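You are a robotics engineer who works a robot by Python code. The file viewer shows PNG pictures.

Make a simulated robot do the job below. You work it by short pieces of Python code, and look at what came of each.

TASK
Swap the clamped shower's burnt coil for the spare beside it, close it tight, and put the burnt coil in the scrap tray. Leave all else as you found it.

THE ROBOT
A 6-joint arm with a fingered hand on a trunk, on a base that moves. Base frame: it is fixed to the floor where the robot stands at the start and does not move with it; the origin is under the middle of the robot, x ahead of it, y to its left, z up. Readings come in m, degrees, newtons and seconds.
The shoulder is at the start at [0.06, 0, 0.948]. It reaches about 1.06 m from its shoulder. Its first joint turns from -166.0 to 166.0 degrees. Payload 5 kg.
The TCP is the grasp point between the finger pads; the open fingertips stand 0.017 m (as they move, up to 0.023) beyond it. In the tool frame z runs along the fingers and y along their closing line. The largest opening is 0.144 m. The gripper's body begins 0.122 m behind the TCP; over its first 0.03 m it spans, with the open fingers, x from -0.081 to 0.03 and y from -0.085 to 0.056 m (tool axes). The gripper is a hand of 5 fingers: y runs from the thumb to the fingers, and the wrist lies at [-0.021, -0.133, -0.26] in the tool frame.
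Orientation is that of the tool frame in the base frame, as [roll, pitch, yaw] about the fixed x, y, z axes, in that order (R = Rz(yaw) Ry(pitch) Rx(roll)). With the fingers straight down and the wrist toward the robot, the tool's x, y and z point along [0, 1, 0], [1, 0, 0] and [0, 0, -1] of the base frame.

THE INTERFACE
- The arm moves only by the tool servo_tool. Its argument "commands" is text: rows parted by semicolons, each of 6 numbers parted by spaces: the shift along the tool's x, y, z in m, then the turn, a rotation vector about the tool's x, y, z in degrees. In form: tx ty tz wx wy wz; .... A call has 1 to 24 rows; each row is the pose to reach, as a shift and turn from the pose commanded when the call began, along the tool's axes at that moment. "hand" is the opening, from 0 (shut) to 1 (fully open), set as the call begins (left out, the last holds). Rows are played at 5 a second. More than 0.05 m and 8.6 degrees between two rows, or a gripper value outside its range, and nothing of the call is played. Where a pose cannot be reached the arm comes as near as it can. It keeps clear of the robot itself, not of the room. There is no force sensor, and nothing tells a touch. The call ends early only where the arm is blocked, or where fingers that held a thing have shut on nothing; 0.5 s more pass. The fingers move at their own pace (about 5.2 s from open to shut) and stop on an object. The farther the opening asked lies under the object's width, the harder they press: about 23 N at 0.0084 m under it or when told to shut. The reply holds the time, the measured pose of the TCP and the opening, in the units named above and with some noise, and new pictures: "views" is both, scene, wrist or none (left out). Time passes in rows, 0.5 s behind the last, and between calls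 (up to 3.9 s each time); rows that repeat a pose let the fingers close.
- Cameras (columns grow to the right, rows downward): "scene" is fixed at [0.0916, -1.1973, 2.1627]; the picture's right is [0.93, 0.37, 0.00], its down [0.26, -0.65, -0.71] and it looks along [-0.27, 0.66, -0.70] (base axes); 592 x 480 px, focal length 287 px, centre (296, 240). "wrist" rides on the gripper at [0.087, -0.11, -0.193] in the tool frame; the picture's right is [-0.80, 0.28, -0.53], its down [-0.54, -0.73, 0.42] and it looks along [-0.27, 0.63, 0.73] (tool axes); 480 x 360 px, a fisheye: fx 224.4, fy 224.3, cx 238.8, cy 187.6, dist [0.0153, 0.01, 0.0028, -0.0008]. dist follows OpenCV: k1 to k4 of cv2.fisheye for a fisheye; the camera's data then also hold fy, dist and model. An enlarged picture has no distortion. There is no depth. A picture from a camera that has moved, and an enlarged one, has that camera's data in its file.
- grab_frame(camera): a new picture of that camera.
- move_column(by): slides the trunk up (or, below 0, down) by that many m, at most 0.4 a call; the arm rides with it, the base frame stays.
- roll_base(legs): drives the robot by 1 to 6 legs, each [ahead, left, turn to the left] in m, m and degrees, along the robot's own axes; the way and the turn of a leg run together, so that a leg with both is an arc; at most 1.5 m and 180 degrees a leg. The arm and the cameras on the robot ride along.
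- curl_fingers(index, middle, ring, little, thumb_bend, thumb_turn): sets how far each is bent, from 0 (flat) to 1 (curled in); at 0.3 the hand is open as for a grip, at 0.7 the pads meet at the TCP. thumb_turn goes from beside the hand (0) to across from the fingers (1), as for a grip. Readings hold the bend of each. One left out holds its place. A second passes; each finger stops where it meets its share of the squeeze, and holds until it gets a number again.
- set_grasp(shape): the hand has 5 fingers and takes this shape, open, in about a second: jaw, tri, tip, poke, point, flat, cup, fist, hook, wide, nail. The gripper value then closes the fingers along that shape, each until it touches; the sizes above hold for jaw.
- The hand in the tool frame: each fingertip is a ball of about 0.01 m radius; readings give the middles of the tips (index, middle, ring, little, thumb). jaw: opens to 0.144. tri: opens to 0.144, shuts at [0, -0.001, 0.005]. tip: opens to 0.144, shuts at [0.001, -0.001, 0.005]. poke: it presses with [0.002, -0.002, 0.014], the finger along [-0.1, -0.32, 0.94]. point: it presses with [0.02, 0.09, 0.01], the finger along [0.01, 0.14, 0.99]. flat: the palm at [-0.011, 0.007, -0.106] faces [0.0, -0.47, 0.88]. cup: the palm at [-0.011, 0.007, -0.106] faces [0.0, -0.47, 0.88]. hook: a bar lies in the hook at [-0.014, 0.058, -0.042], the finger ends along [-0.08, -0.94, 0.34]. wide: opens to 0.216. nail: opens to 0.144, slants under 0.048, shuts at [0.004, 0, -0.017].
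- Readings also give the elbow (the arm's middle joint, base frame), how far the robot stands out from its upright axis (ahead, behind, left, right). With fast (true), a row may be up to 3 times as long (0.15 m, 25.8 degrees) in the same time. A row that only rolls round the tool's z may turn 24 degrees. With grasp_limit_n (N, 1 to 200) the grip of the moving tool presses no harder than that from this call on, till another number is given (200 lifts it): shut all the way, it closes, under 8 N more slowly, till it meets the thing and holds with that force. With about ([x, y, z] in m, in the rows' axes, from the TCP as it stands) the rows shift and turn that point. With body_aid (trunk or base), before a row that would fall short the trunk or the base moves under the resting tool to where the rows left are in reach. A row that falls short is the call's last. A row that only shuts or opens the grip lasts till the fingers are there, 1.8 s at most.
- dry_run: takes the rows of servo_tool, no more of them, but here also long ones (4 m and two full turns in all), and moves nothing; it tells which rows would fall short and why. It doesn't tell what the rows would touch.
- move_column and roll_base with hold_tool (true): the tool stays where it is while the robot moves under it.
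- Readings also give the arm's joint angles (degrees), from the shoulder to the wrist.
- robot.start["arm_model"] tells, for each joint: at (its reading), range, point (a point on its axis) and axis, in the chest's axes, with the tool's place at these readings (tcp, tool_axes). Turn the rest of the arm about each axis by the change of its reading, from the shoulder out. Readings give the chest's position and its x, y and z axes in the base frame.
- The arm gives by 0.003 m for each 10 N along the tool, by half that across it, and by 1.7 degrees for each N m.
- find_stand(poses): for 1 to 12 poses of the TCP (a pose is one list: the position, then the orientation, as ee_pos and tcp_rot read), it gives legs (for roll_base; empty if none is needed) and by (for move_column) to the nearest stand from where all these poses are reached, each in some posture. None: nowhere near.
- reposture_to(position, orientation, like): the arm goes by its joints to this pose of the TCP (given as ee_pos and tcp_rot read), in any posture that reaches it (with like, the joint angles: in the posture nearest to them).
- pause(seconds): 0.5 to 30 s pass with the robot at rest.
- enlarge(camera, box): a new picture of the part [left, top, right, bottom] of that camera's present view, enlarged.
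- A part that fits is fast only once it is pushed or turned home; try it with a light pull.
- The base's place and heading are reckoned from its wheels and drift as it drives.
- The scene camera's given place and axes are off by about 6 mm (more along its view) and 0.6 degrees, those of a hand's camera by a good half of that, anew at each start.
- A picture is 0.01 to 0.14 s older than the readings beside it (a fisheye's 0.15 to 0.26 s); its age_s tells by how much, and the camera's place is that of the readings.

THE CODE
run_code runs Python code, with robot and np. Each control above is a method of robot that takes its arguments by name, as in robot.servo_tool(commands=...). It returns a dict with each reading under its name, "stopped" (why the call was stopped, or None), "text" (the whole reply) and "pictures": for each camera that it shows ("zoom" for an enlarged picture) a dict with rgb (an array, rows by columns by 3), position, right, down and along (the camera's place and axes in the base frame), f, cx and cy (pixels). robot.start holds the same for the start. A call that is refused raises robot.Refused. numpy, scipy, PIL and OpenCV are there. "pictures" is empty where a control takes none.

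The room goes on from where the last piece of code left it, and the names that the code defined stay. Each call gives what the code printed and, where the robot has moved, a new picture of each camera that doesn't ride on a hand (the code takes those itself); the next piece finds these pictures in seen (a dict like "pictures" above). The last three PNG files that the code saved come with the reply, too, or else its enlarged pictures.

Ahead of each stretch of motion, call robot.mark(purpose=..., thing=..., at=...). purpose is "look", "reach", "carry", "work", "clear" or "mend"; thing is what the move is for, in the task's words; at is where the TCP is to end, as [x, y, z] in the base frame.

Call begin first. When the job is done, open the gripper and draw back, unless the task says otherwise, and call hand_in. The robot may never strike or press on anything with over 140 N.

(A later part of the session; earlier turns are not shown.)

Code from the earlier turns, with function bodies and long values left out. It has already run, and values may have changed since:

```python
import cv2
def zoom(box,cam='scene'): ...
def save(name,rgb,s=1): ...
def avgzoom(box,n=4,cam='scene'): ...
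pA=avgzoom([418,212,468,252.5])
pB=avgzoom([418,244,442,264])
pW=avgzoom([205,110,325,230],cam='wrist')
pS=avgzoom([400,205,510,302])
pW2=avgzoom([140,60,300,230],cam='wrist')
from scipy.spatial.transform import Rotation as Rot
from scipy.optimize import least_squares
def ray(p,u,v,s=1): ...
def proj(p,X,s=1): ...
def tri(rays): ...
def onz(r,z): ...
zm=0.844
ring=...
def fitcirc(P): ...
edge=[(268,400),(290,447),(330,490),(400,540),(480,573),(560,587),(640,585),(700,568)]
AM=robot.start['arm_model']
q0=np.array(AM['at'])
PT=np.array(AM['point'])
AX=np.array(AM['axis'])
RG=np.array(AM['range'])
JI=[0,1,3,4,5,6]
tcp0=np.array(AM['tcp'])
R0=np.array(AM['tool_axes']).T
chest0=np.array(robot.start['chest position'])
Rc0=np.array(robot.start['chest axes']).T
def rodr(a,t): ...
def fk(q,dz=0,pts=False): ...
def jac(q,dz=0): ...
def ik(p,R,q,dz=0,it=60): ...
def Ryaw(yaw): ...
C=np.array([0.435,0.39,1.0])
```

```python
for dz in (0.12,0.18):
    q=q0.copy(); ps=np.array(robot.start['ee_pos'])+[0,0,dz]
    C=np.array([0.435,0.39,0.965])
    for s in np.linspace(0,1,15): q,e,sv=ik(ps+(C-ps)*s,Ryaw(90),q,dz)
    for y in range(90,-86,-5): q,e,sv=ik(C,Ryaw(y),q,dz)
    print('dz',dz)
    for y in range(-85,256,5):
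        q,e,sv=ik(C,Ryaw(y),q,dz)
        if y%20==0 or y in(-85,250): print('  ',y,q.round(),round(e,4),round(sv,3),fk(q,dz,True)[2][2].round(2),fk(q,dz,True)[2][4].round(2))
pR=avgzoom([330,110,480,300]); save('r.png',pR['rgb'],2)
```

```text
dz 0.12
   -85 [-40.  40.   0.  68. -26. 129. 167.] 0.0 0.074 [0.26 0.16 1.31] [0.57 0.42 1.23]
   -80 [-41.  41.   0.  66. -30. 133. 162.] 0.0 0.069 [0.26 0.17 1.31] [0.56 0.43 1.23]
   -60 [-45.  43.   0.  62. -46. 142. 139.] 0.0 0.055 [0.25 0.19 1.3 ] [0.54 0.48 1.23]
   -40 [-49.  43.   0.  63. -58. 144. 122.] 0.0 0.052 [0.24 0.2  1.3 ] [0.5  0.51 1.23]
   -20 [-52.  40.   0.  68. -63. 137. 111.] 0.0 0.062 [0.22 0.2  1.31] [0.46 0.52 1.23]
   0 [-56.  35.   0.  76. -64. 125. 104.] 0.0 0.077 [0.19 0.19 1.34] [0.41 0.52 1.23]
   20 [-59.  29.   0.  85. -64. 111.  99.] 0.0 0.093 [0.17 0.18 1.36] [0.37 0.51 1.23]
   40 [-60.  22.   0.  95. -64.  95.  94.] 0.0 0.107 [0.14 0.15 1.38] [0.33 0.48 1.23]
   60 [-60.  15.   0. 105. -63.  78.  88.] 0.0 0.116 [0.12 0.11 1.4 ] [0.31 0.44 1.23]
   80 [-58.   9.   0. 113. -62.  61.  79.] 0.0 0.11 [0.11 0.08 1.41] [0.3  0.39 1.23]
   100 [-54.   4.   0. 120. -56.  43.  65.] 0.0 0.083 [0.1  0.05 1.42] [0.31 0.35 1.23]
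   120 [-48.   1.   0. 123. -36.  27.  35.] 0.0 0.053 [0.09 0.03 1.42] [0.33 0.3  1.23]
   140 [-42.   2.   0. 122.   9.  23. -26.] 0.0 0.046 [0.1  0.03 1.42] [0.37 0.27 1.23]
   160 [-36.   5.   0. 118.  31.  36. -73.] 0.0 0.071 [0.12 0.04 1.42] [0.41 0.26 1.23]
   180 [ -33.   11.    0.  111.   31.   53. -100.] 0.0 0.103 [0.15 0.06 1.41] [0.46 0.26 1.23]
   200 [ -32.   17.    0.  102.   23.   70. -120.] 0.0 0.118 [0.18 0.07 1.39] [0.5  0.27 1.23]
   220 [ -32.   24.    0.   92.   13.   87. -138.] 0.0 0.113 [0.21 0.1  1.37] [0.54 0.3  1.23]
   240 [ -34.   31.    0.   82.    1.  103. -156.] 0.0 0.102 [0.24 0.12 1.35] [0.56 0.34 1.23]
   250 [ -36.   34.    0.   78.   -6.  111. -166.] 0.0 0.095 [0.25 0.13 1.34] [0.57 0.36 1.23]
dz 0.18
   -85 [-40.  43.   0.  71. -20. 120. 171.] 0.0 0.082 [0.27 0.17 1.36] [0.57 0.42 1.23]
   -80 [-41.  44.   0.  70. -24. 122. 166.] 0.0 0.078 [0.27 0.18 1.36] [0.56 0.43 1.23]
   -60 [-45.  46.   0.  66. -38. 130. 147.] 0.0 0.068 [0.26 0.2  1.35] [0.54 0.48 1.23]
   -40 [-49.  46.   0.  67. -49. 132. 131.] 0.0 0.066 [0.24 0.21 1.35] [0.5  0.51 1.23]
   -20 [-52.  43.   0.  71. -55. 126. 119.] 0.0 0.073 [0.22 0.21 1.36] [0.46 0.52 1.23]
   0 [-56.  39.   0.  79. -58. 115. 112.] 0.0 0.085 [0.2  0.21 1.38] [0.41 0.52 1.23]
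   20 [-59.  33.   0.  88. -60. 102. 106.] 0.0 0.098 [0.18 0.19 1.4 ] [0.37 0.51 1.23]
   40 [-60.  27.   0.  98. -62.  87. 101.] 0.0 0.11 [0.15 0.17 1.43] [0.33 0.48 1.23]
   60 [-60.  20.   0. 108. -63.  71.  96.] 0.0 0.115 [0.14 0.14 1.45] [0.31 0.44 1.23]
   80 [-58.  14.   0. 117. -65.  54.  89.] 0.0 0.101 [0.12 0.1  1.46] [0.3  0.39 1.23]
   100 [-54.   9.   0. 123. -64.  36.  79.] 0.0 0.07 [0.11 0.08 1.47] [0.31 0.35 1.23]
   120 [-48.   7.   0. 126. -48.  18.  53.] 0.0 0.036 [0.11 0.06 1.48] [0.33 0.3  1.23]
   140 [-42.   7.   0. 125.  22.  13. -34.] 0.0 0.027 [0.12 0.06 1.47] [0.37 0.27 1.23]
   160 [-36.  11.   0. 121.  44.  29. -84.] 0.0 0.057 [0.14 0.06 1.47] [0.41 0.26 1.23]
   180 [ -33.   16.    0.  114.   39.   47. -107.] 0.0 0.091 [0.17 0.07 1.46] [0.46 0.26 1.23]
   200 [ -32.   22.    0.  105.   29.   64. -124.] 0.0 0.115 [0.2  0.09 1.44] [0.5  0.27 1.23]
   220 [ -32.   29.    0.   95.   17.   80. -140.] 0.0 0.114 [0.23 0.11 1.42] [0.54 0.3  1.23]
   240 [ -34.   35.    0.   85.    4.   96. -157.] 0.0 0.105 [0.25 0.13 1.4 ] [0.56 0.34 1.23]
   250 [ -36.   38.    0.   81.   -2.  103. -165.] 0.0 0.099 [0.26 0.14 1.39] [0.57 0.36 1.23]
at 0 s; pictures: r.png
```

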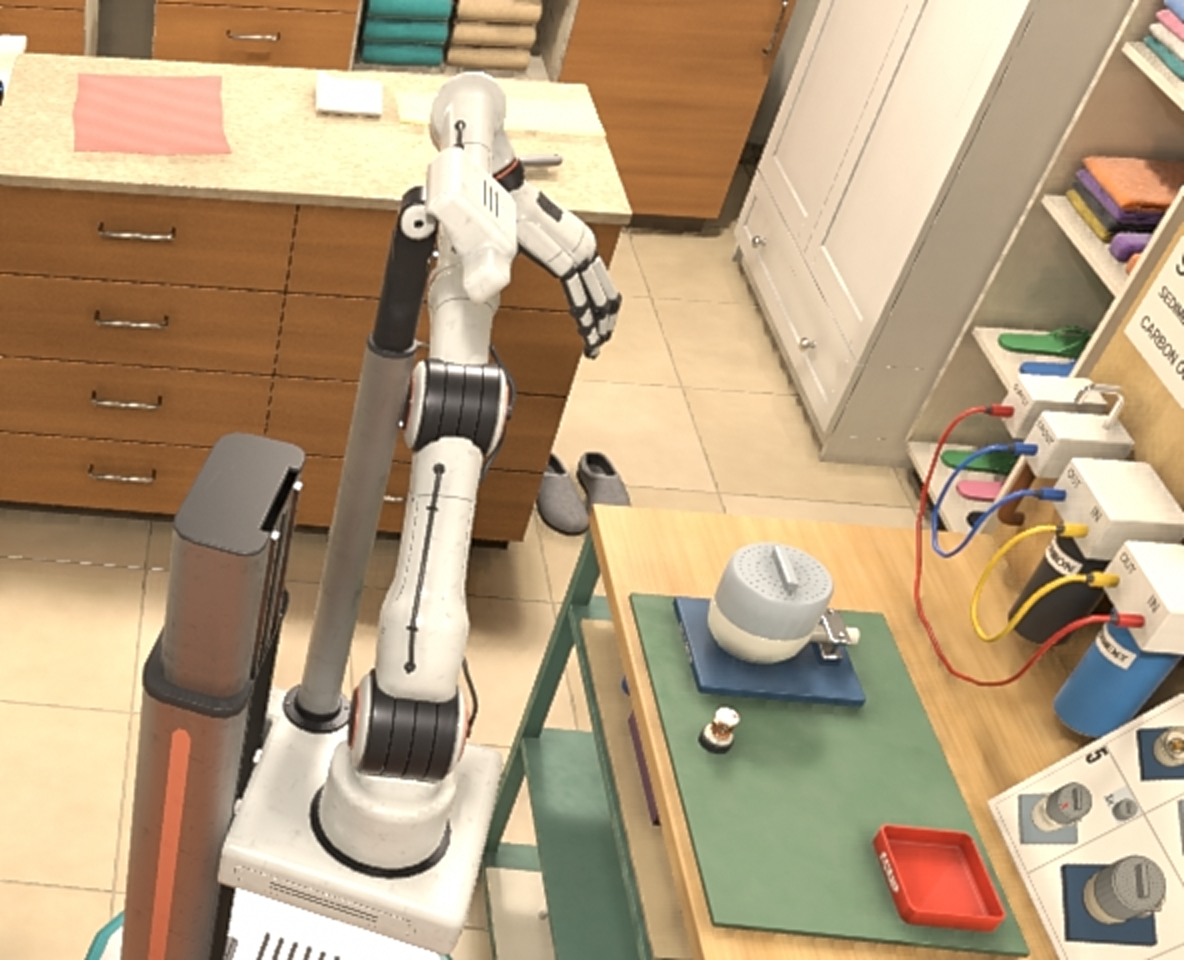

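```python
dz=0.1
for name,P in dict(spare=[0.41,0.213,0.88],cap=[0.555,0.22,0.885],disc=[0.49,0.04,0.86],sleeve=[0.48,0.12,0.89],tray=[0.645,0.075,0.88],sock=[0.435,0.39,0.93]).items():
    P=np.array(P); out=[]
    for y in (0,30,45,60,75,90,105):
        q,e,sv=ik(P,Ryaw(y),[-45,10,0,110,-60,60,75],dz); out.append(f'{y}:{e:.3f}/{sv:.3f}/{q[3]:.0f}')
    print(name,out)
# helpers
cmdP=np.array(robot.start['ee_pos'],float); cmdR=Rot.from_euler('xyz',robot.start['tcp_rot'],degrees=True).as_matrix()
last=robot.start
def Rm(r): return Rot.from_euler('xyz',r['tcp_rot'],degrees=True).as_matrix()
def rows_of(poses):
    return '; '.join(' '.join(f'{x:.5f}' for x in np.r_[cmdR.T@(p-cmdP),Rot.from_matrix(cmdR.T@R).as_rotvec(degrees=True)]) for p,R in poses)
def show(r):
    print('t',r.get('clock'),'pos',r['ee_pos'],'rot',r['tcp_rot'],'w',r['gripper_width'],'stopped',r['stopped'])
    print('   err mm',((np.array(r['ee_pos'])-cmdP)*1000).round(1),'deg',Rot.from_matrix(Rm(r)@cmdR.T).as_rotvec(degrees=True).round(2),'q',r['joint angles'],'bend',r['bend'])
LOG=[]
def play(poses,**kw):
    global cmdP,cmdR,last
    assert len(poses)<=24,len(poses)
    r=robot.servo_tool(commands=rows_of(poses),**kw)
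    cmdP,cmdR=np.array(poses[-1][0],float),poses[-1][1].copy()
    last=r; show(r); LOG.append((cmdP.copy(),cmdR.copy(),{k:v for k,v in r.items() if k!='pictures'}))
    if r['stopped']: print(r['text'])
    return r
def dry(poses):
    r=robot.dry_run(commands=rows_of(poses)); print(r['text']); return r
from scipy.interpolate import PchipInterpolator
def path(way,vmax=0.035,wmax=8.0,n=None):
    # way: list of (x,y,z,yaw), first is the present pose; smooth curve, eased ends
    W=np.array(way,float); d=np.maximum(np.linalg.norm(np.diff(W[:,:3],axis=0),axis=1)/vmax,np.abs(np.diff(W[:,3]))/wmax)
    s=np.r_[0,np.cumsum(np.maximum(d,1e-3))]; f=PchipInterpolator(s,W); ss=np.linspace(0,s[-1],600); D=f(ss)
    dd=np.maximum(np.linalg.norm(np.diff(D[:,:3],axis=0),axis=1)/vmax,np.abs(np.diff(D[:,3]))/wmax); L=np.r_[0,np.cumsum(dd)]
    if n is None: n=int(np.ceil(L[-1]+1.0))
    wts=np.ones(n)
    if n>2: wts[0]=0.55;wts[-1]=0.45
    u=np.cumsum(wts)/wts.sum()*L[-1]
    Q=f(np.interp(u,L,ss))
    return [(q[:3],Ryaw(q[3])) for q in Q]
r=dry([(np.array([0.435,0.39,1.0]),Ryaw(y)) for y in (90,60,30,0,-30,-60,-80)])
```

```text
spare ['0:0.000/0.123/113', '30:0.000/0.130/125', '45:0.000/0.127/131', '60:0.000/0.110/137', '75:0.000/0.086/142', '90:0.000/0.059/146', '105:0.010/0.032/147']
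cap ['0:0.000/0.099/89', '30:0.000/0.114/104', '45:0.000/0.113/111', '60:0.000/0.099/117', '75:0.000/0.075/122', '90:0.000/0.049/125', '105:0.000/0.028/126']
disc ['0:0.000/0.126/120', '30:0.000/0.111/133', '45:0.000/0.088/138', '60:0.000/0.062/142', '75:0.000/0.035/145', '90:0.000/0.010/145', '105:0.000/0.025/144']
sleeve ['0:0.000/0.123/114', '30:0.000/0.126/126', '45:0.000/0.111/132', '60:0.000/0.087/137', '75:0.000/0.061/141', '90:0.000/0.034/143', '105:0.000/0.020/143']
tray ['0:0.000/0.099/87', '30:0.000/0.108/103', '45:0.000/0.096/109', '60:0.000/0.073/114', '75:0.000/0.048/117', '90:0.000/0.030/118', '105:0.000/0.034/116']
sock ['0:0.000/0.080/77', '30:0.000/0.102/91', '45:0.000/0.110/99', '60:0.000/0.116/106', '75:0.000/0.113/112', '90:0.000/0.095/118', '105:0.000/0.071/122']
would fall short: row 5, 6, 7 (row 5: joint 5 at its end (1 is at the shoulder); short by 0.002 m and 31.0 degrees; the last pose is in reach with the trunk moved by 0.1 m; with body_aid the robot looks for a place from which the rows are in reach)
fingertips at the last pose, as now bent (base frame): [[0.357, 0.366, 0.995], [0.352, 0.391, 0.994], [0.347, 0.413, 1.0], [0.346, 0.435, 1.027], [0.517, 0.404, 0.997]]
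at 0 s; pictures: scene
```

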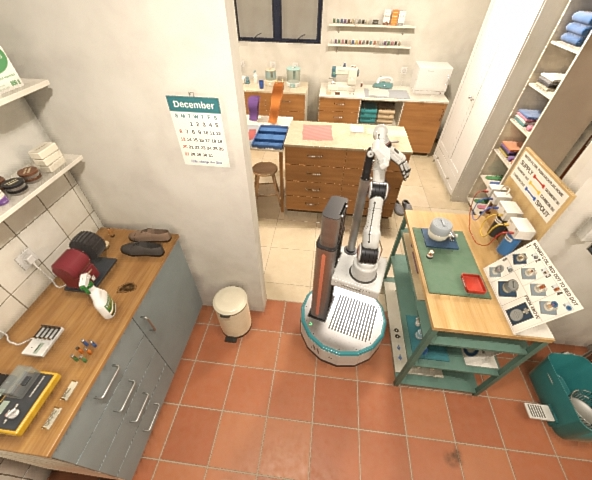

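```python
robot.mark(purpose='reach',thing='shower cap',at=[0.435,0.39,0.965])
r=robot.move_column(by=0.14); cmdP=cmdP+[0,0,0.14]; show(r); print(r['chest position'],r['trunk travel left (down, up)'])
DZ=0.14
def chk(poses,q=None):
    q=np.array(last['joint angles'] if q is None else q,float); worst=0;ms=1;mj=0
    for p,R in poses:
        q2,e,sv=ik(p,R,q,DZ); mj=max(mj,np.abs(q2-q).max()); q=q2; worst=max(worst,e); ms=min(ms,sv)
    print('n',len(poses),'err',round(worst,4),'minsv',round(ms,3),'maxdq',round(mj,1),'q',q.round()); return q
P=path([(*cmdP,90),(0.25,0.50,1.17,55),(0.39,0.41,1.07,20)],vmax=0.04)
q=chk(P); chk(path([(0.39,0.41,1.07,20),(0.435,0.39,1.03,-70)]),q)
r=play(P,views='wrist')
V=[r['pictures']['wrist']]
save('w.png',V[0]['rgb'],2)
```

```text
t 2.2 pos [0.0597, 0.5806, 1.2832] rot [179.8, 0.1, 90.0] w 0.1437 stopped None
   err mm [-0.5  0.3  0.3] deg [-0.  -0.1  0. ] q [-103.4, 26.1, 0.0, 47.1, -96.8, 145.0, 32.3] bend [0.3, 0.3, 0.3, 0.3, 0.3, 0.97]
[-0.0017, 0.0031, 1.0869] [-0.497, 0.093]
n 12 err 0.0 minsv 0.045 maxdq 6.7 q [-63.  25.   0.  79. -72. 127.  89.]
n 13 err 0.0 minsv 0.029 maxdq 9.9 q [-43.  41.   0.  60. -47. 149. 143.]
t 5.7 pos [0.3884, 0.4084, 1.07] rot [-179.7, 0.0, 20.1] w 0.144 stopped None
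   err mm [-1.6 -1.6  0. ] deg [0.28 0.1  0.1 ] q [-63.3, 23.8, 0.0, 80.6, -71.1, 126.6, 89.1] bend [0.3, 0.3, 0.3, 0.3, 0.3, 0.97]
at 6 s; pictures: scene, w.png
```

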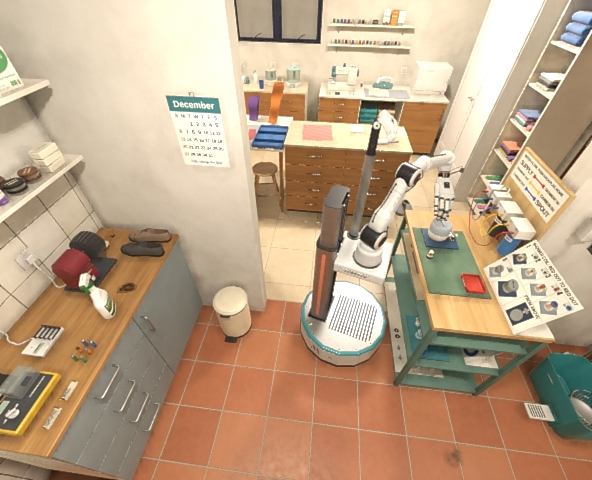

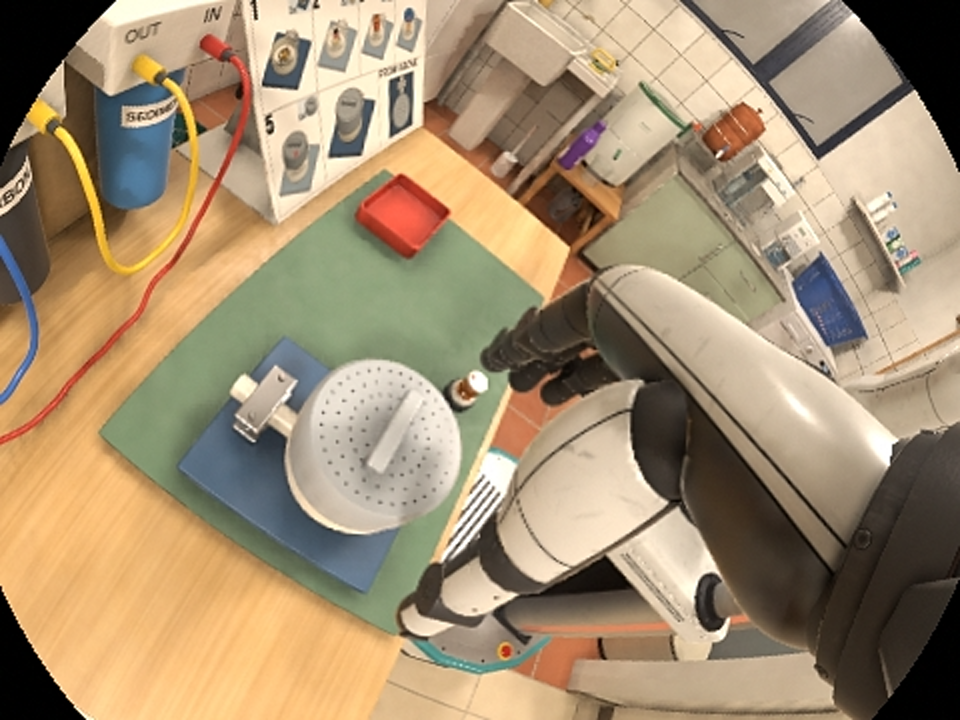

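```python
for i in range(3):
    g=robot.grab_frame(camera='wrist'); p=g['pictures']['wrist']; print(list(g.keys()),p['position'],p['along'],p['right'])
p=V[0]; print(p['position'],p['along'],p['right'])
Rt=Rm(last); print(Rt.T@(p['position']-np.array(last['ee_pos'])),Rt.T@p['right'],Rt.T@p['down'],Rt.T@p['along'])
Rt=Rm(robot.start);p=pW; print(Rt.T@(p['position']-np.array(robot.start['ee_pos'])),Rt.T@p['right'],Rt.T@p['down'],Rt.T@p['along'])
A1=avgzoom([135,172,240,277],cam='wrist'); B1=avgzoom([40,75,290,325],cam='wrist'); S1=avgzoom([210,172,256,218],cam='wrist')
st1=dict(last); F1=robot.grab_frame(camera='wrist')['pictures']['wrist']
K1=avgzoom([115,0,225,110],cam='wrist')
save('a.png',A1['rgb'],2);save('b.png',B1['rgb'],2);save('s.png',S1['rgb'],2)
```

```text
['stopped', 'text', 'taken', 'pictures'] [0.4348 0.54   1.2633] [-0.0393 -0.678  -0.734 ] [-0.6471 -0.5424  0.5358]
['stopped', 'text', 'taken', 'pictures'] [0.4348 0.54   1.2633] [-0.0393 -0.678  -0.734 ] [-0.6471 -0.5424  0.5358]
['stopped', 'text', 'taken', 'pictures'] [0.4348 0.54   1.2633] [-0.0393 -0.678  -0.734 ] [-0.6471 -0.5424  0.5358]
[0.4348 0.54   1.2633] [-0.0393 -0.678  -0.734 ] [-0.6471 -0.5424  0.5358]
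[ 0.0888 -0.1086 -0.1927] [-0.7941  0.2842 -0.5373] [-0.5447 -0.7253  0.4213] [-0.2699  0.627   0.7307]
[ 0.0874 -0.1082 -0.1942] [-0.7973  0.2833 -0.5328] [-0.5414 -0.7261  0.424 ] [-0.2666  0.6265  0.7324]
at 6 s; pictures: a.png, b.png, s.png
```

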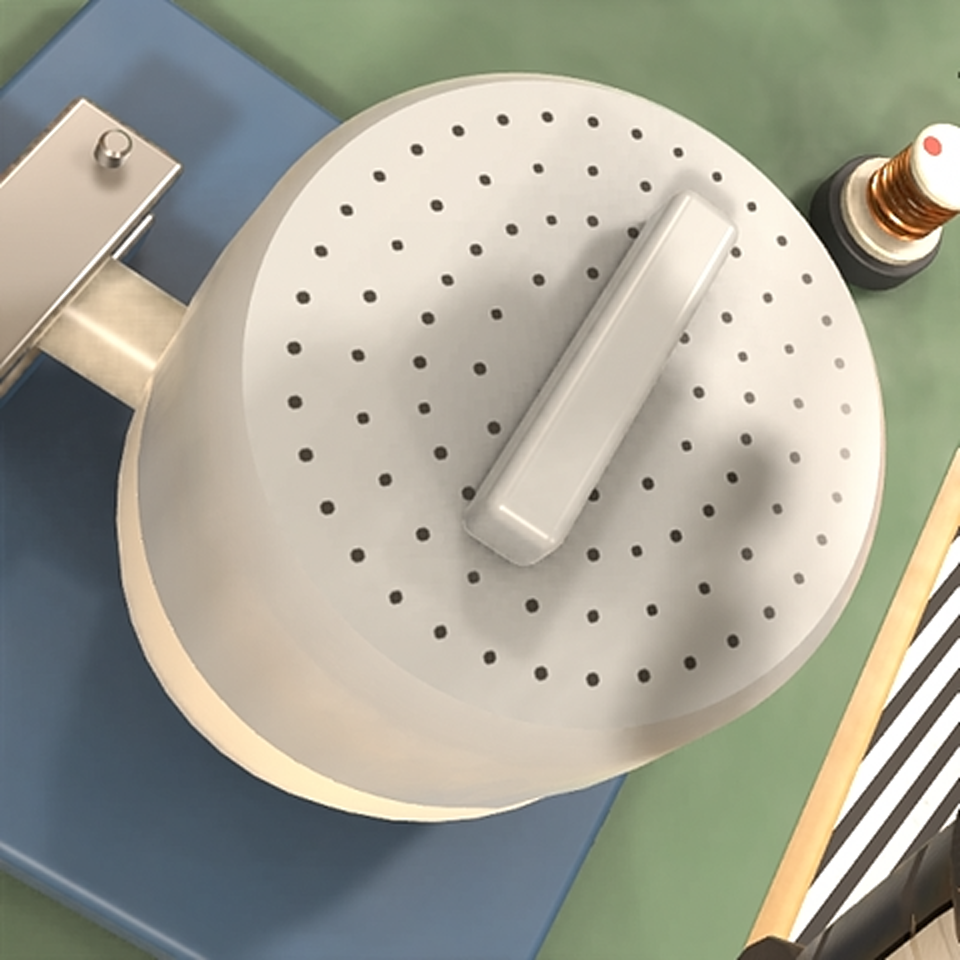

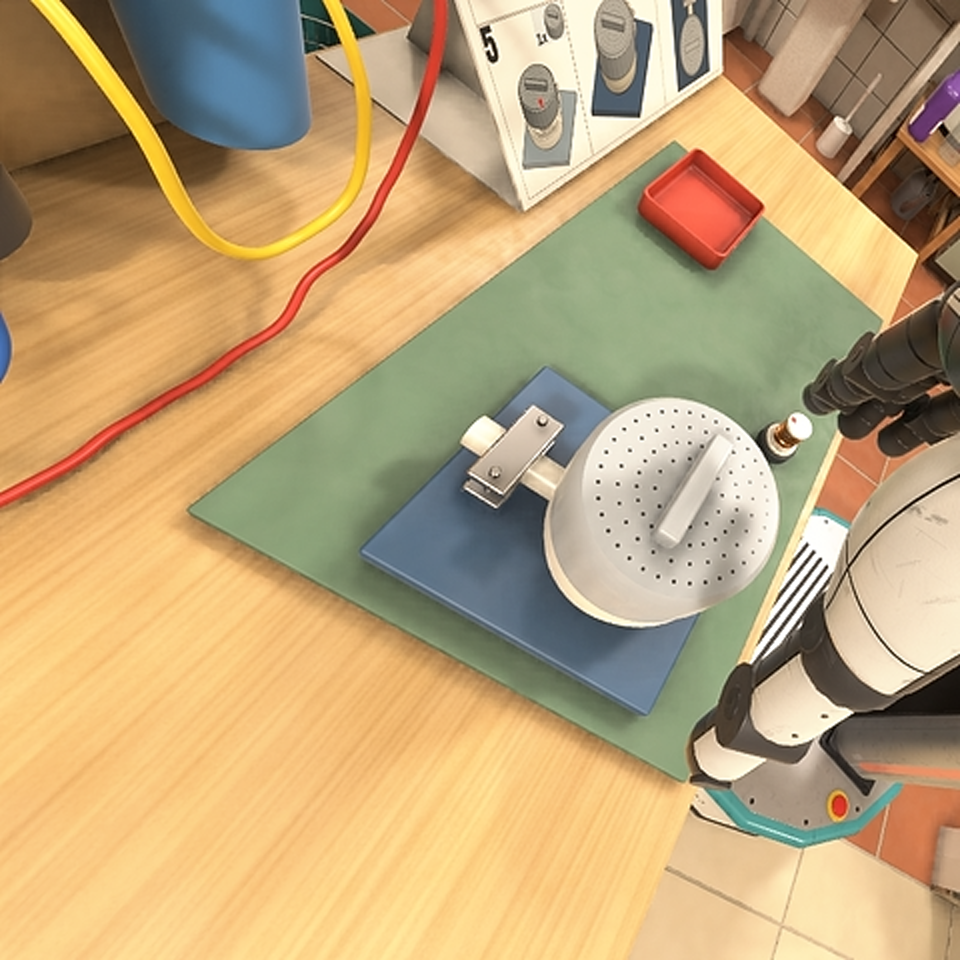

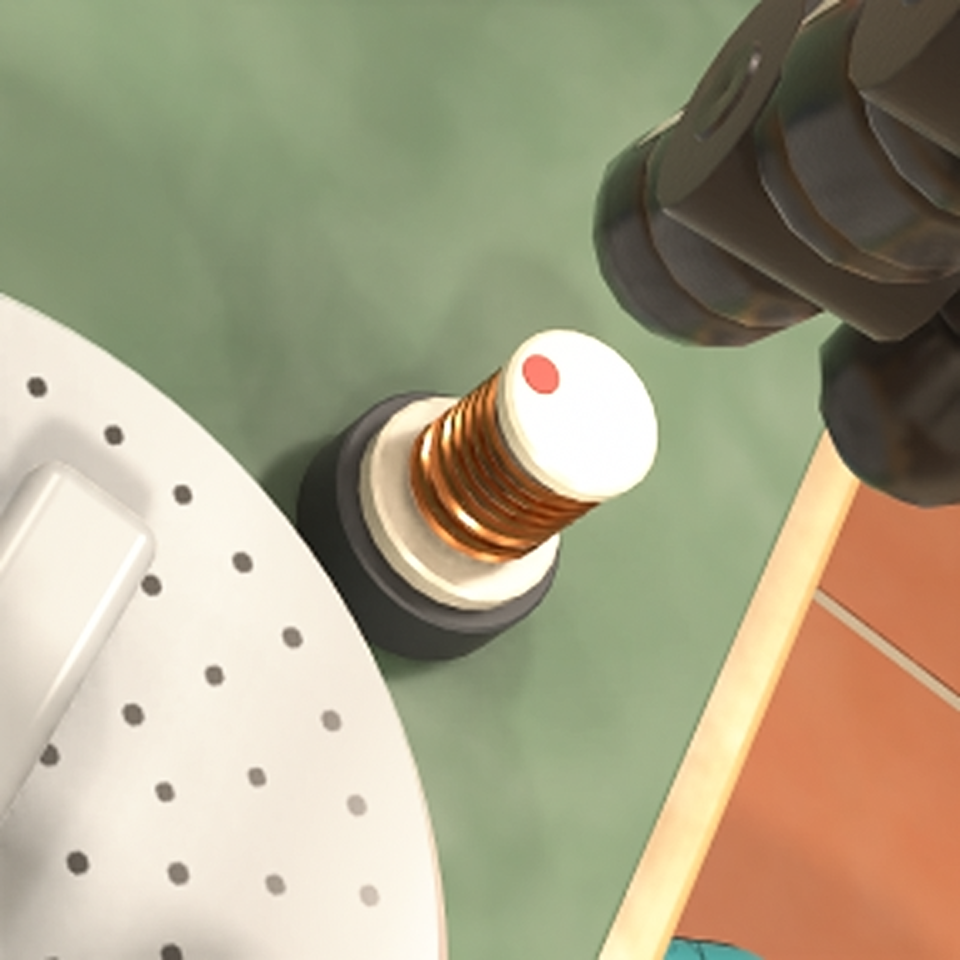

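```python
from scipy import ndimage as ndi
def blobs(p,rad=3,thr=0.12):
    g=p['rgb'].astype(np.float32).mean(2)
    k=cv2.getStructuringElement(cv2.MORPH_ELLIPSE,(int(4*rad)|1,int(4*rad)|1))
    bg=cv2.morphologyEx(cv2.GaussianBlur(g,(0,0),0.7),cv2.MORPH_CLOSE,k); d=np.clip((bg-cv2.GaussianBlur(g,(0,0),0.7))/np.maximum(bg,1),0,1)
    lab,n=ndi.label((d>thr)&(bg>110)); out=[]
    for i,sl in enumerate(ndi.find_objects(lab)):
        m=lab[sl]==i+1; h,w=m.shape
        if m.sum()<max(2,rad*rad*0.8) or max(h,w)>rad*3.6 or max(h,w)>2.2*min(h,w) or m.sum()<0.5*h*w: continue
        yy,xx=np.nonzero(m); ww=d[sl][m]-thr*0.8
        out.append(((xx*ww).sum()/ww.sum()+sl[1].start,(yy*ww).sum()/ww.sum()+sl[0].start))
    return np.array(out)
b=blobs(A1); X=np.array([onz(ray(A1,u,v),0.982) for u,v in b])
ringA=[(503,119),(547,117),(636,133),(782,240),(845,408),(769,612),(592,680),(440,632),(306,455),(303,297),(379,176)]
c,rr,sd=fitcirc([onz(ray(A1,u,v,2),0.982) for u,v in ringA]); print(c,rr,sd)
rad=np.linalg.norm(X[:,:2]-c,axis=1); ang=np.degrees(np.arctan2(X[:,1]-c[1],X[:,0]-c[0]))%360
for lo,hi in ((0.045,0.053),(0.035,0.044),(0.025,0.034),(0.015,0.024),(0.005,0.014)):
    m=(rad>lo)&(rad<hi); print(rad[m].mean() if m.any() else None,np.sort(ang[m]).round(1))
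print('red dot',tri([ray(S1,540,374,2),ray(pB,698,407,2)]))
print('mat FL',tri([ray(B1,188,510,2),ray(pW,306,211,2)]),tri([ray(B1,188,510,2),ray(pS,667,262,2)]))
print('plate NL',tri([ray(B1,650,711,2),ray(pW,344,712,2)]),tri([ray(B1,650,711,2),ray(pS,264,229,2)]))
print('plate FL',tri([ray(B1,361,550,2),ray(pW,359,334,2)]))
p=A1;Rt=cmdR; print(Rt.T@(p['position']-cmdP),Rt.T@p['right'],Rt.T@p['down'],Rt.T@p['along'])
```

```text
[0.4307 0.3815] 0.050618832046120166 0.00011759524100581257
0.0505827116579778 [  6.   16.   26.   36.   46.   56.2  66.   76.2  86.1  96.  106.  116.  125.9 135.9 146.  155.8 165.9 175.9 185.9 195.9 205.9 215.9 225.9 236.2
 246.  256.1 266.1 276.  286.  296.  306.  315.9 326.1 335.9 346.  356. ]
0.04049411212188132 [  0.9  16.   31.1  46.1  61.1  76.1  91.  106.  121.  135.9 150.9 165.9 180.8 195.9 211.  226.  241.  256.1 271.  301.1 316.  331.  346. ]
0.030515453917950273 [  1.   16.   31.1  46.2  61.1  76.   96.2 136.  150.9 165.8 180.8 195.9 210.9 226.1 241.  255.9 316.1 331.  345.9]
0.020210640632068805 [ 16.1  46.2  76.1 136.6 165.8 195.8 226.  255.6 316.  346. ]
None []
red dot (array([0.4166, 0.2088, 0.8975]), [0.00039612208896471754, 0.00039612208896463216])
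mat FL (array([0.5965, 0.5442, 0.8542]), [0.00339617081007614, 0.003396170810076069]) (array([0.6013, 0.541 , 0.8422]), [0.0010366764554247442, 0.0010366764554246605])
plate NL (array([0.34  , 0.4483, 0.8704]), [0.00450933914847773, 0.004509339148477744]) (array([0.339 , 0.4427, 0.8671]), [0.0009839040352265331, 0.0009839040352264362])
plate FL (array([0.526 , 0.5025, 0.8718]), [0.0031520541788444037, 0.003152054178844368])
[ 0.0866 -0.1068 -0.1933] [-0.7936  0.2884 -0.5358] [-0.5459 -0.7265  0.4175] [-0.2688  0.6237  0.734 ]
at 6 s; pictures: none, as the robot has not moved
```

```python
P=path([(*cmdP,20),(0.433,0.379,1.035,-74)])
chk(P)
r=play(P,views='wrist')
F2=r['pictures']['wrist']; st2=dict(last)
save('w.png',F2['rgb'],2)
p=F2;Rt=cmdR; print(Rt.T@(p['position']-cmdP),Rt.T@p['right'],Rt.T@p['down'],Rt.T@p['along'])
```

```text
n 13 err 0.0 minsv 0.031 maxdq 10.1 q [-41.  39.   0.  63. -42. 146. 148.]
t 8.7 pos [0.4322, 0.3781, 1.0332] rot [179.9, 0.1, -74.2] w 0.144 stopped None
   err mm [-0.8 -0.9 -1.8] deg [ 0.07  0.12 -0.2 ] q [-41.1, 37.8, 0.0, 64.3, -41.6, 145.0, 148.8] bend [0.3, 0.3, 0.3, 0.3, 0.3, 0.97]
[ 0.0896 -0.1102 -0.1931] [-0.7972  0.2792 -0.5352] [-0.5397 -0.7268  0.4249] [-0.2704  0.6276  0.7301]
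at 9 s; pictures: scene, w.png
```

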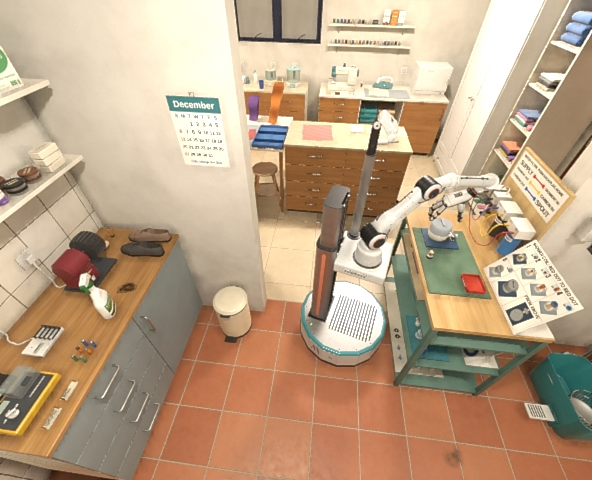

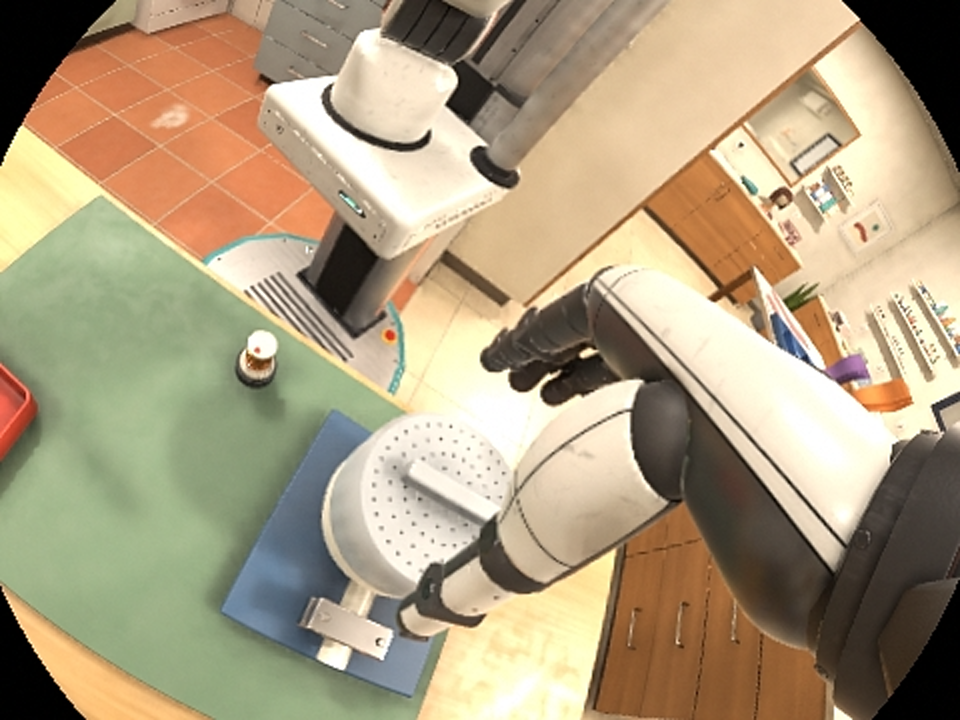

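```python
A2=avgzoom([158,198,262,302],cam='wrist'); B2=avgzoom([90,190,260,360],cam='wrist'); S2=avgzoom([106,156,152,202],cam='wrist')
H2=avgzoom([412,180,492,250])
save('a.png',np.hstack([A2['rgb'],B2['rgb']]),2);save('s.png',S2['rgb'],2);save('h.png',H2['rgb'],2)
```

```text
at 9 s; pictures: a.png, s.png, h.png
```

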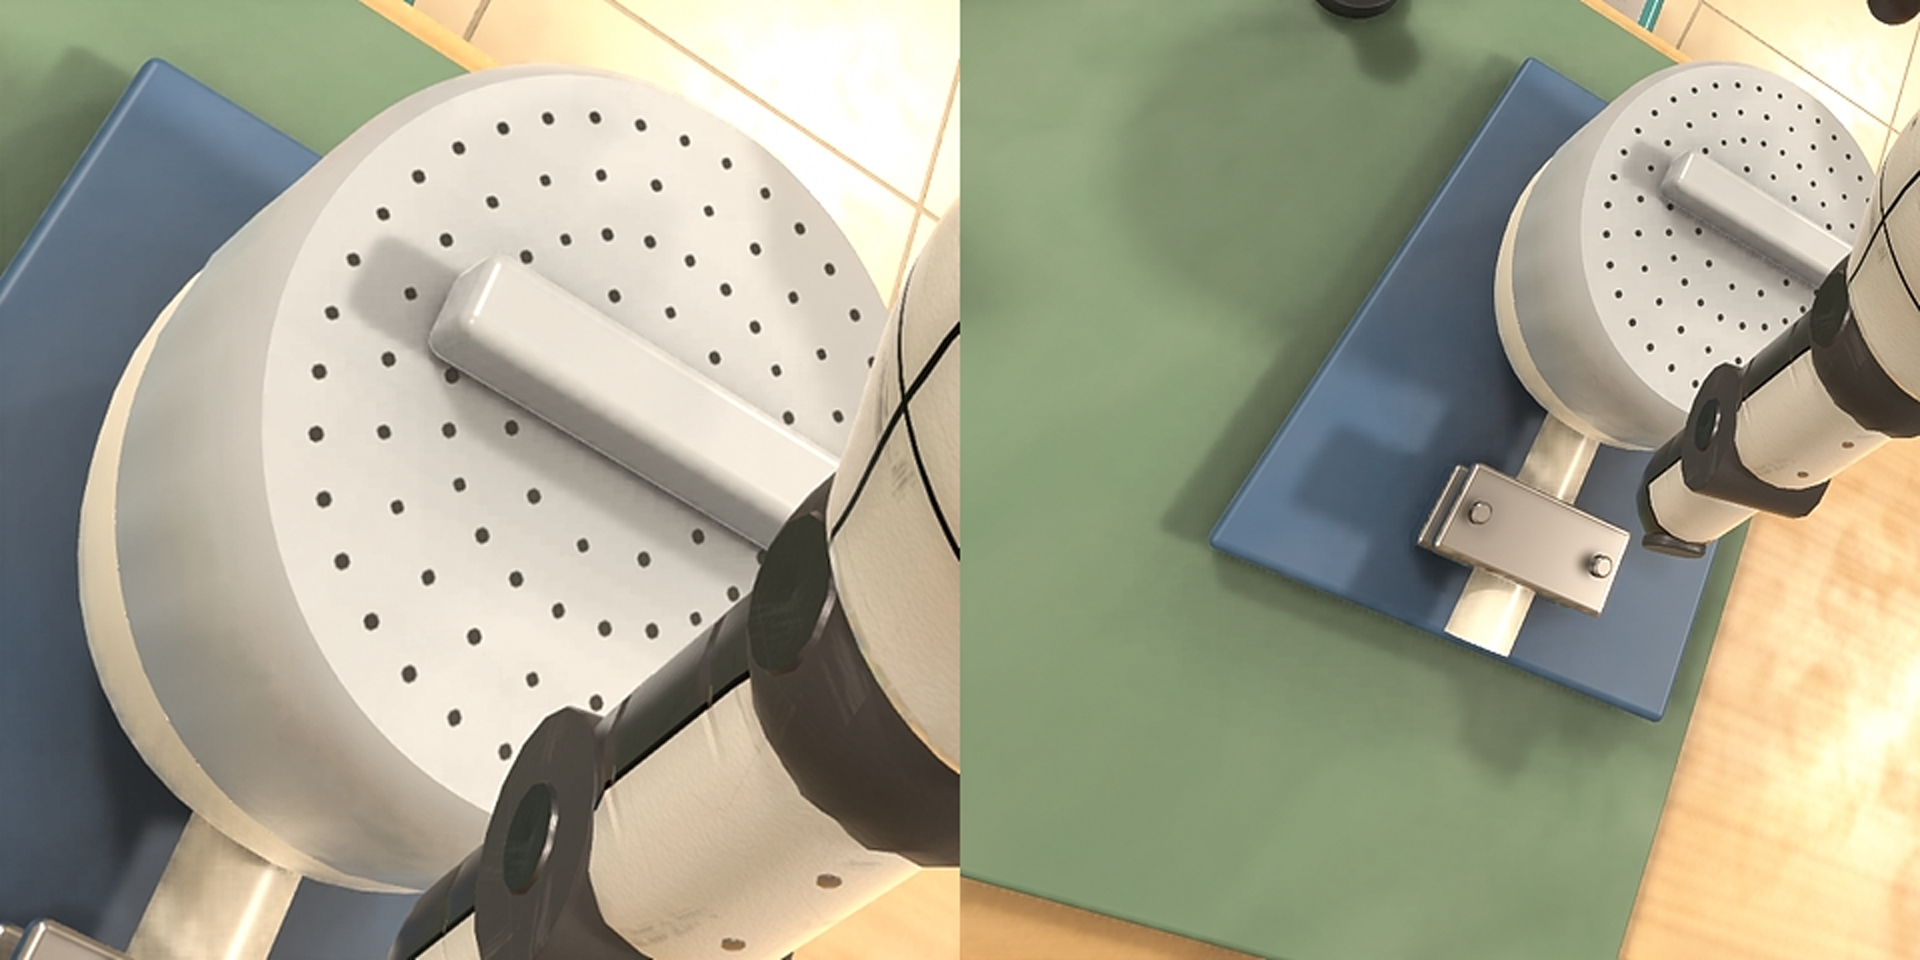

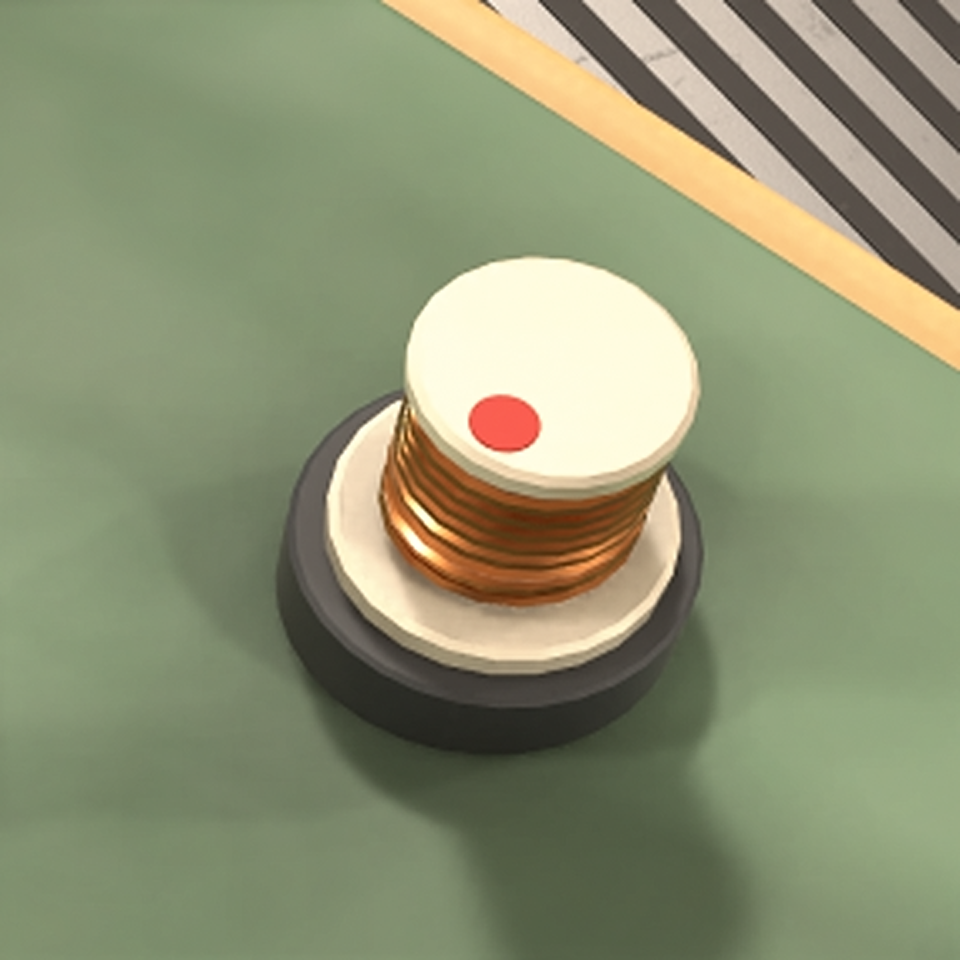

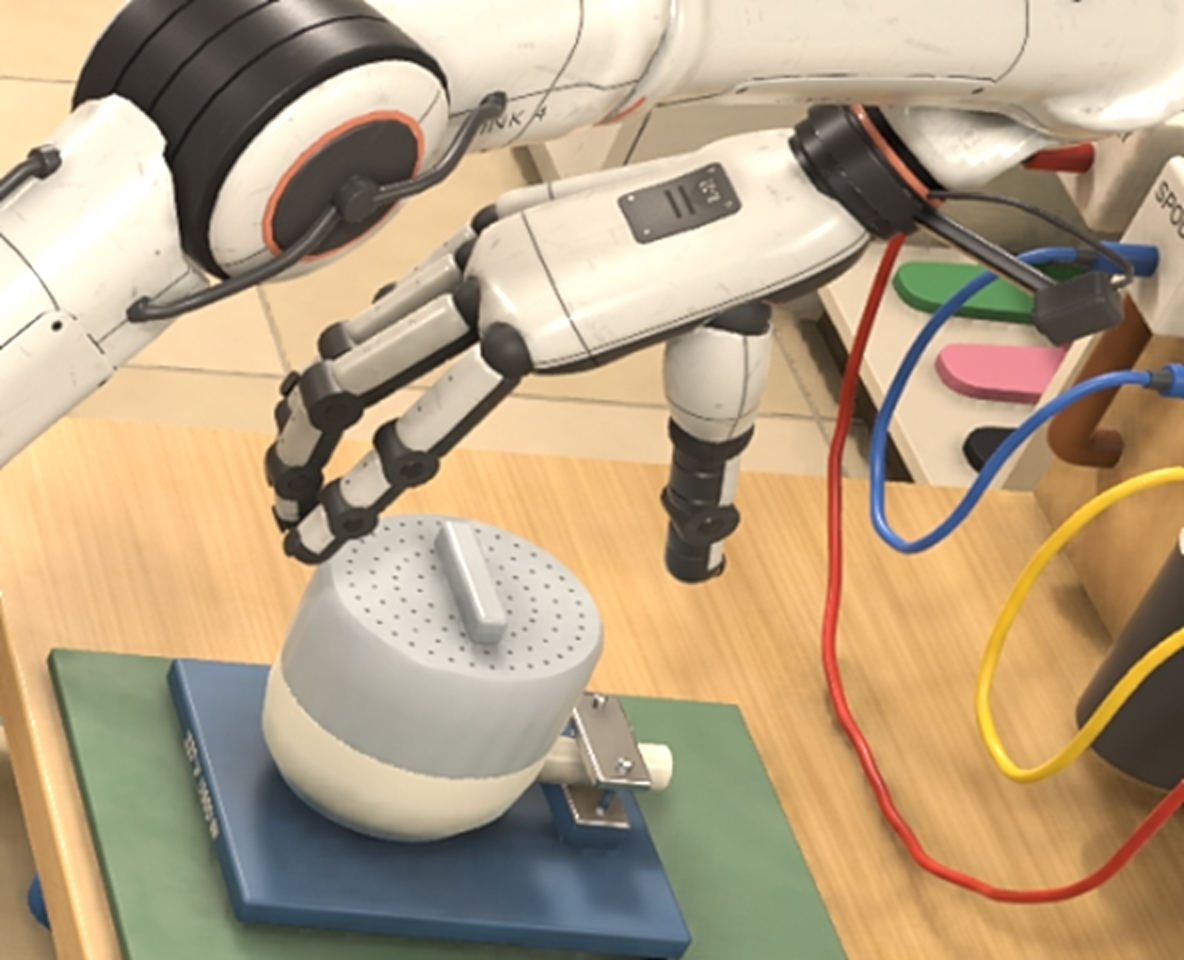

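```python
PAT=np.array([(r*np.cos(np.radians(a)),r*np.sin(np.radians(a)),0) for r,st in ((0.05,10),(0.04,15),(0.03,15),(0.02,30)) for a in range(0,360,st)])
PAT=PAT[~((np.abs(PAT[:,0])<0.0095)&(np.abs(PAT[:,1])<0.038))]
def pat(c,ang,s=1,tilt=(0,0)): return np.array(c)+s*Rot.from_rotvec([tilt[0],tilt[1],0],degrees=True).apply(Rot.from_euler('z',ang,degrees=True).apply(PAT))
def corr(p,x):
    # x: shift (m) and turn (deg) in the camera's own axes
    q=dict(p); Rc=np.array([p['right'],p['down'],p['along']],float).T; U,_,Vt=np.linalg.svd(Rc); Rc=U@Vt
    q['position']=np.array(p['position'])+Rc@np.array(x[:3]); R2=Rc@Rot.from_rotvec(x[3:6],degrees=True).as_matrix()
    q['right'],q['down'],q['along']=R2.T; return q
def match(p,X,b,tol):
    uv=proj(p,X); D=np.linalg.norm(uv[:,None]-b[None],axis=2); j=D.argmin(1); m=D.min(1)<tol
    return np.nonzero(m)[0],b[j[m]]
def initmatch(p,pts,z,rad,ang=16,tol=4):
    c,rr,sd=fitcirc([onz(ray(p,u,v,2),z) for u,v in pts]); b=blobs(p,rad)
    idx,uv=match(p,pat([*c,z],ang,rr/0.05),b,tol); print(c,rr,len(idx)); return idx,uv
ring2=[(503,128),(595,118),(727,163),(854,315),(383,213),(316,433),(371,621),(505,751)]
M1=initmatch(A1,ringA,0.982,3); M2=initmatch(A2,ring2,0.982,3); MS=initmatch(pA,ring,0.982,2.2)
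OBS={'dot':[(S1,540,374,1),(S2,504,423,2),(pB,698,407,'s')],
 'plNL':[(B1,649,710,1),(pW,344,712,0),(pA,89,382,'s')],
 'plFL':[(B1,362,550,1),(pW,359,336,0),(B2,1659-960,717,2)],
 'plFR':[(B1,546,368,1),(B2,1214-960,540,2),(pA,973,862,'s')],
 'plNR':[(B2,1531-960,60,2),(pA,209,797,'s')],
 'matFL':[(B1,189,510,1),(pW,306,212,0),(pA,1056,460,'s')],
 'matNL':[(pW,264,832,0),(pS,175,222,'s')],
 'bolt1':[(A1,115,141,1),(B2,1481-960,512,2)],
 'tabNL':[(pS,103,48,'s'),(pW2,242,799,0)]}
names=list(OBS)
X0=np.array([tri([ray(p,u,v,2) for p,u,v,_ in OBS[n]])[0] for n in names])
def res(x):
    cw=x[:6];cs=x[6:12];cap=x[12:17];pv=x[17:35].reshape(3,6);X=x[35:].reshape(-1,3)
    def cam(p,k): return corr(p,cs) if k=='s' else corr(p,cw+pv[k])
    r=[cw[:3]/0.0025,cw[3:]/0.25,cs[:3]/0.006,cs[3:]/0.5,(pv[:,:3]/0.0004).ravel(),(pv[:,3:]/0.05).ravel()]
    for p,(idx,uv),k in ((A1,M1,1),(A2,M2,2),(pA,MS,'s')):
        r.append(((proj(cam(p,k),pat(cap[:3],cap[3],cap[4])[idx])-uv)/0.5).ravel())
    for n,Xi in zip(names,X):
        for p,u,v,k in OBS[n]: r.append((proj(cam(p,k),Xi,2)[0]-[u,v])/(2.0))
    zi=[X[names.index(n),2] for n in ('plNL','plFL','plFR','plNR')]; r.append((np.array(zi)-np.mean(zi))/0.0003)
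    r.append([(X[names.index('matFL'),2]-X[names.index('matNL'),2])/0.0003])
    return np.concatenate(r)
x0=np.r_[np.zeros(12),0.431,0.385,0.985,16,1,np.zeros(18),X0.ravel()]
sol=least_squares(res,x0,x_scale='jac',loss='soft_l1'); x=sol.x
sd=np.sqrt(np.diag(np.linalg.inv(sol.jac.T@sol.jac)))
print('rms',np.sqrt(np.mean(sol.fun**2)),'\ncw',x[:6],sd[:6],'\ncs',x[6:12],'\ncap',x[12:17],sd[12:17],'\n',x[17:35].reshape(3,6))
for n,Xi in zip(names,x[35:].reshape(-1,3)): print(n,Xi)
print(sol.fun[-55:].round(1))
CW=x[:6].copy();CS=x[6:12].copy();CAP=x[12:17].copy()
```

```text
[0.4307 0.3815] 0.050618832046120166 87
[0.4275 0.3912] 0.050354181276439626 66
[0.4348 0.3917] 0.04968911484344047 82
rms 0.8792891415544762 
cw [-0.0016 -0.0005 -0.0019 -0.4508  0.0477 -0.0144] [0.0019 0.0014 0.0022 0.1037 0.1045 0.1986] 
cs [-0.0091  0.0031  0.0026 -0.0618  0.2162 -0.4648] 
cap [ 0.4304  0.3877  0.9871 15.4467  0.9924] [0.0006 0.0006 0.0033 0.204  0.0037] 
 [[ 0.0001  0.0001 -0.     -0.0199  0.0146 -0.0003]
 [-0.0003  0.      0.     -0.0674  0.0522  0.3462]
 [ 0.0001 -0.0001 -0.      0.7228 -0.1818 -0.4809]]
dot [0.4147 0.2123 0.8965]
plNL [0.3381 0.4482 0.8639]
plFL [0.5274 0.5011 0.8639]
plFR [0.5715 0.3408 0.8639]
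plNR [0.3821 0.2885 0.8638]
matFL [0.6    0.543  0.8457]
matNL [0.284  0.4563 0.8457]
bolt1 [0.526  0.3911 0.9147]
tabNL [0.2146 0.6472 0.8353]
[-0.4 -0.2  0.2  0.  -0.   0.3 -0.4  0.  -0.3 -0.7 -0.7  0.9  0.4  1.8  0.5 -0.1 -0.   0.  -0.3 -0.1 -0.2 -0.1  0.2 -0.2  0.3  0.2 -0.   0.3 -0.1
 -0.4  0.1 -0.3 -0.4 -0.2 -0.  -0.  -0.3  0.3  0.3 -0.1 -0.1 -0.6  0.4  0.2 -0.1  0.7 -0.5  0.1  0.1 -0.3 -0.   0.1  0.1 -0.2  0.1]
at 9 s; pictures: none, as the robot has not moved
```

```python
rr_=np.linalg.norm(PAT[:,:2],axis=1)
for p,(idx,uv) in ((A1,M1),(A2,M2),(pA,MS)):
    f=lambda x:(proj(p,pat(x[:3],x[3],1,x[4:6])[idx])-uv).ravel()
    s=least_squares(f,[0.43,0.385,0.985,16,0,0],x_scale='jac',loss='soft_l1',f_scale=0.3); print(s.x,np.sqrt(np.mean(s.fun**2)),np.abs(s.fun).max())
    f=lambda x:(proj(p,(pat(x[:3],x[3],1,x[4:6])+np.outer(1-(rr_/0.05)**2,[0,0,x[6]]))[idx])-uv).ravel()
    s=least_squares(f,[0.43,0.385,0.985,16,0,0,0],x_scale='jac',loss='soft_l1',f_scale=0.3); print('  ',s.x,np.sqrt(np.mean(s.fun**2)),np.abs(s.fun).max())
for r_ in (robot.start,st1,st2): print(r_['robot x, y, heading'],r_['chest position'],r_['chest axes'])
```

```text
[ 0.4307  0.3833  0.9851 16.0625 -0.1409 -0.2314] 0.11628857917918937 0.7093970364866777
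   [ 0.4307  0.3833  0.9851 16.0627 -0.1424 -0.2318  0.    ] 0.11582815979233668 0.6943682306055621
[ 0.4286  0.3906  0.984  14.8245  0.0284 -0.0811] 0.1665879866824956 1.161015917046825
   [ 0.4286  0.3906  0.984  14.8246  0.0269 -0.0805  0.    ] 0.16646158181911422 1.1566733674856664
[ 0.4364  0.3998  0.976  15.2857 -0.162   0.5261] 0.138271317591743 1.087457366688227
   [ 0.4364  0.3998  0.976  15.2857 -0.1618  0.5263 -0.    ] 0.13830113292700766 1.0895306044541258
[0.0039, -0.0005, -0.1] [-0.0019, 0.0011, 0.9486] [[1.0, 0.0, 0.0006], [0.0, 1.0, -0.002], [-0.0006, 0.002, 1.0]]
[0.0039, -0.0005, -0.1] [0.0003, 0.0004, 1.0874] [[1.0, -0.0001, -0.0003], [0.0001, 1.0, -0.0017], [0.0003, 0.0017, 1.0]]
[0.0039, -0.0005, -0.1] [0.0015, 0.0014, 1.0877] [[1.0, 0.0, -0.0009], [0.0, 1.0, -0.0016], [0.0009, 0.0016, 1.0]]
at 9 s; pictures: none, as the robot has not moved
```

```python
r=robot.pause(seconds=0.5); last=r; show(r)
A2o,B2o,S2o=A2,B2,S2
A2=avgzoom([158,198,262,302],cam='wrist'); B2=avgzoom([90,190,260,360],cam='wrist'); S2=avgzoom([106,156,152,202],cam='wrist')
print(A2o['position'],A2o['along'],A2['position'],A2['along'])
M2=initmatch(A2,ring2,0.982,3,ang=15.4)
def pnp(p,M,x0=[0.43,0.385,0.985,16,0,0],s=1):
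    idx,uv=M
    f=lambda x:(proj(p,pat(x[:3],x[3],s,x[4:6])[idx])-uv).ravel()
    o=least_squares(f,x0,x_scale='jac',loss='soft_l1',f_scale=0.3); return o.x,np.sqrt(np.mean(o.fun**2))
print(pnp(A2,M2))
save('a.png',np.hstack([A2['rgb'],B2['rgb']]),2);save('s.png',S2['rgb'],2)
```

```text
t 9.2 pos [0.4335, 0.3787, 1.0346] rot [179.9, 0.1, -74.2] w 0.144 stopped None
   err mm [ 0.5 -0.3 -0.4] deg [ 0.07  0.12 -0.2 ] q [-41.2, 38.0, 0.0, 64.0, -41.8, 145.3, 148.7] bend [0.3, 0.3, 0.3, 0.3, 0.3, 0.97]
[0.5636 0.3232 1.2281] [-0.6778  0.0869 -0.7301] [0.5638 0.324  1.2284] [-0.679   0.0867 -0.7291]
[0.4269 0.3922] 0.05050491850970126 68
(array([ 0.4278,  0.3918,  0.9847, 15.8839, -0.3914,  0.2729]), np.float64(0.17679272562793866))
at 9 s; pictures: scene, a.png, s.png
```

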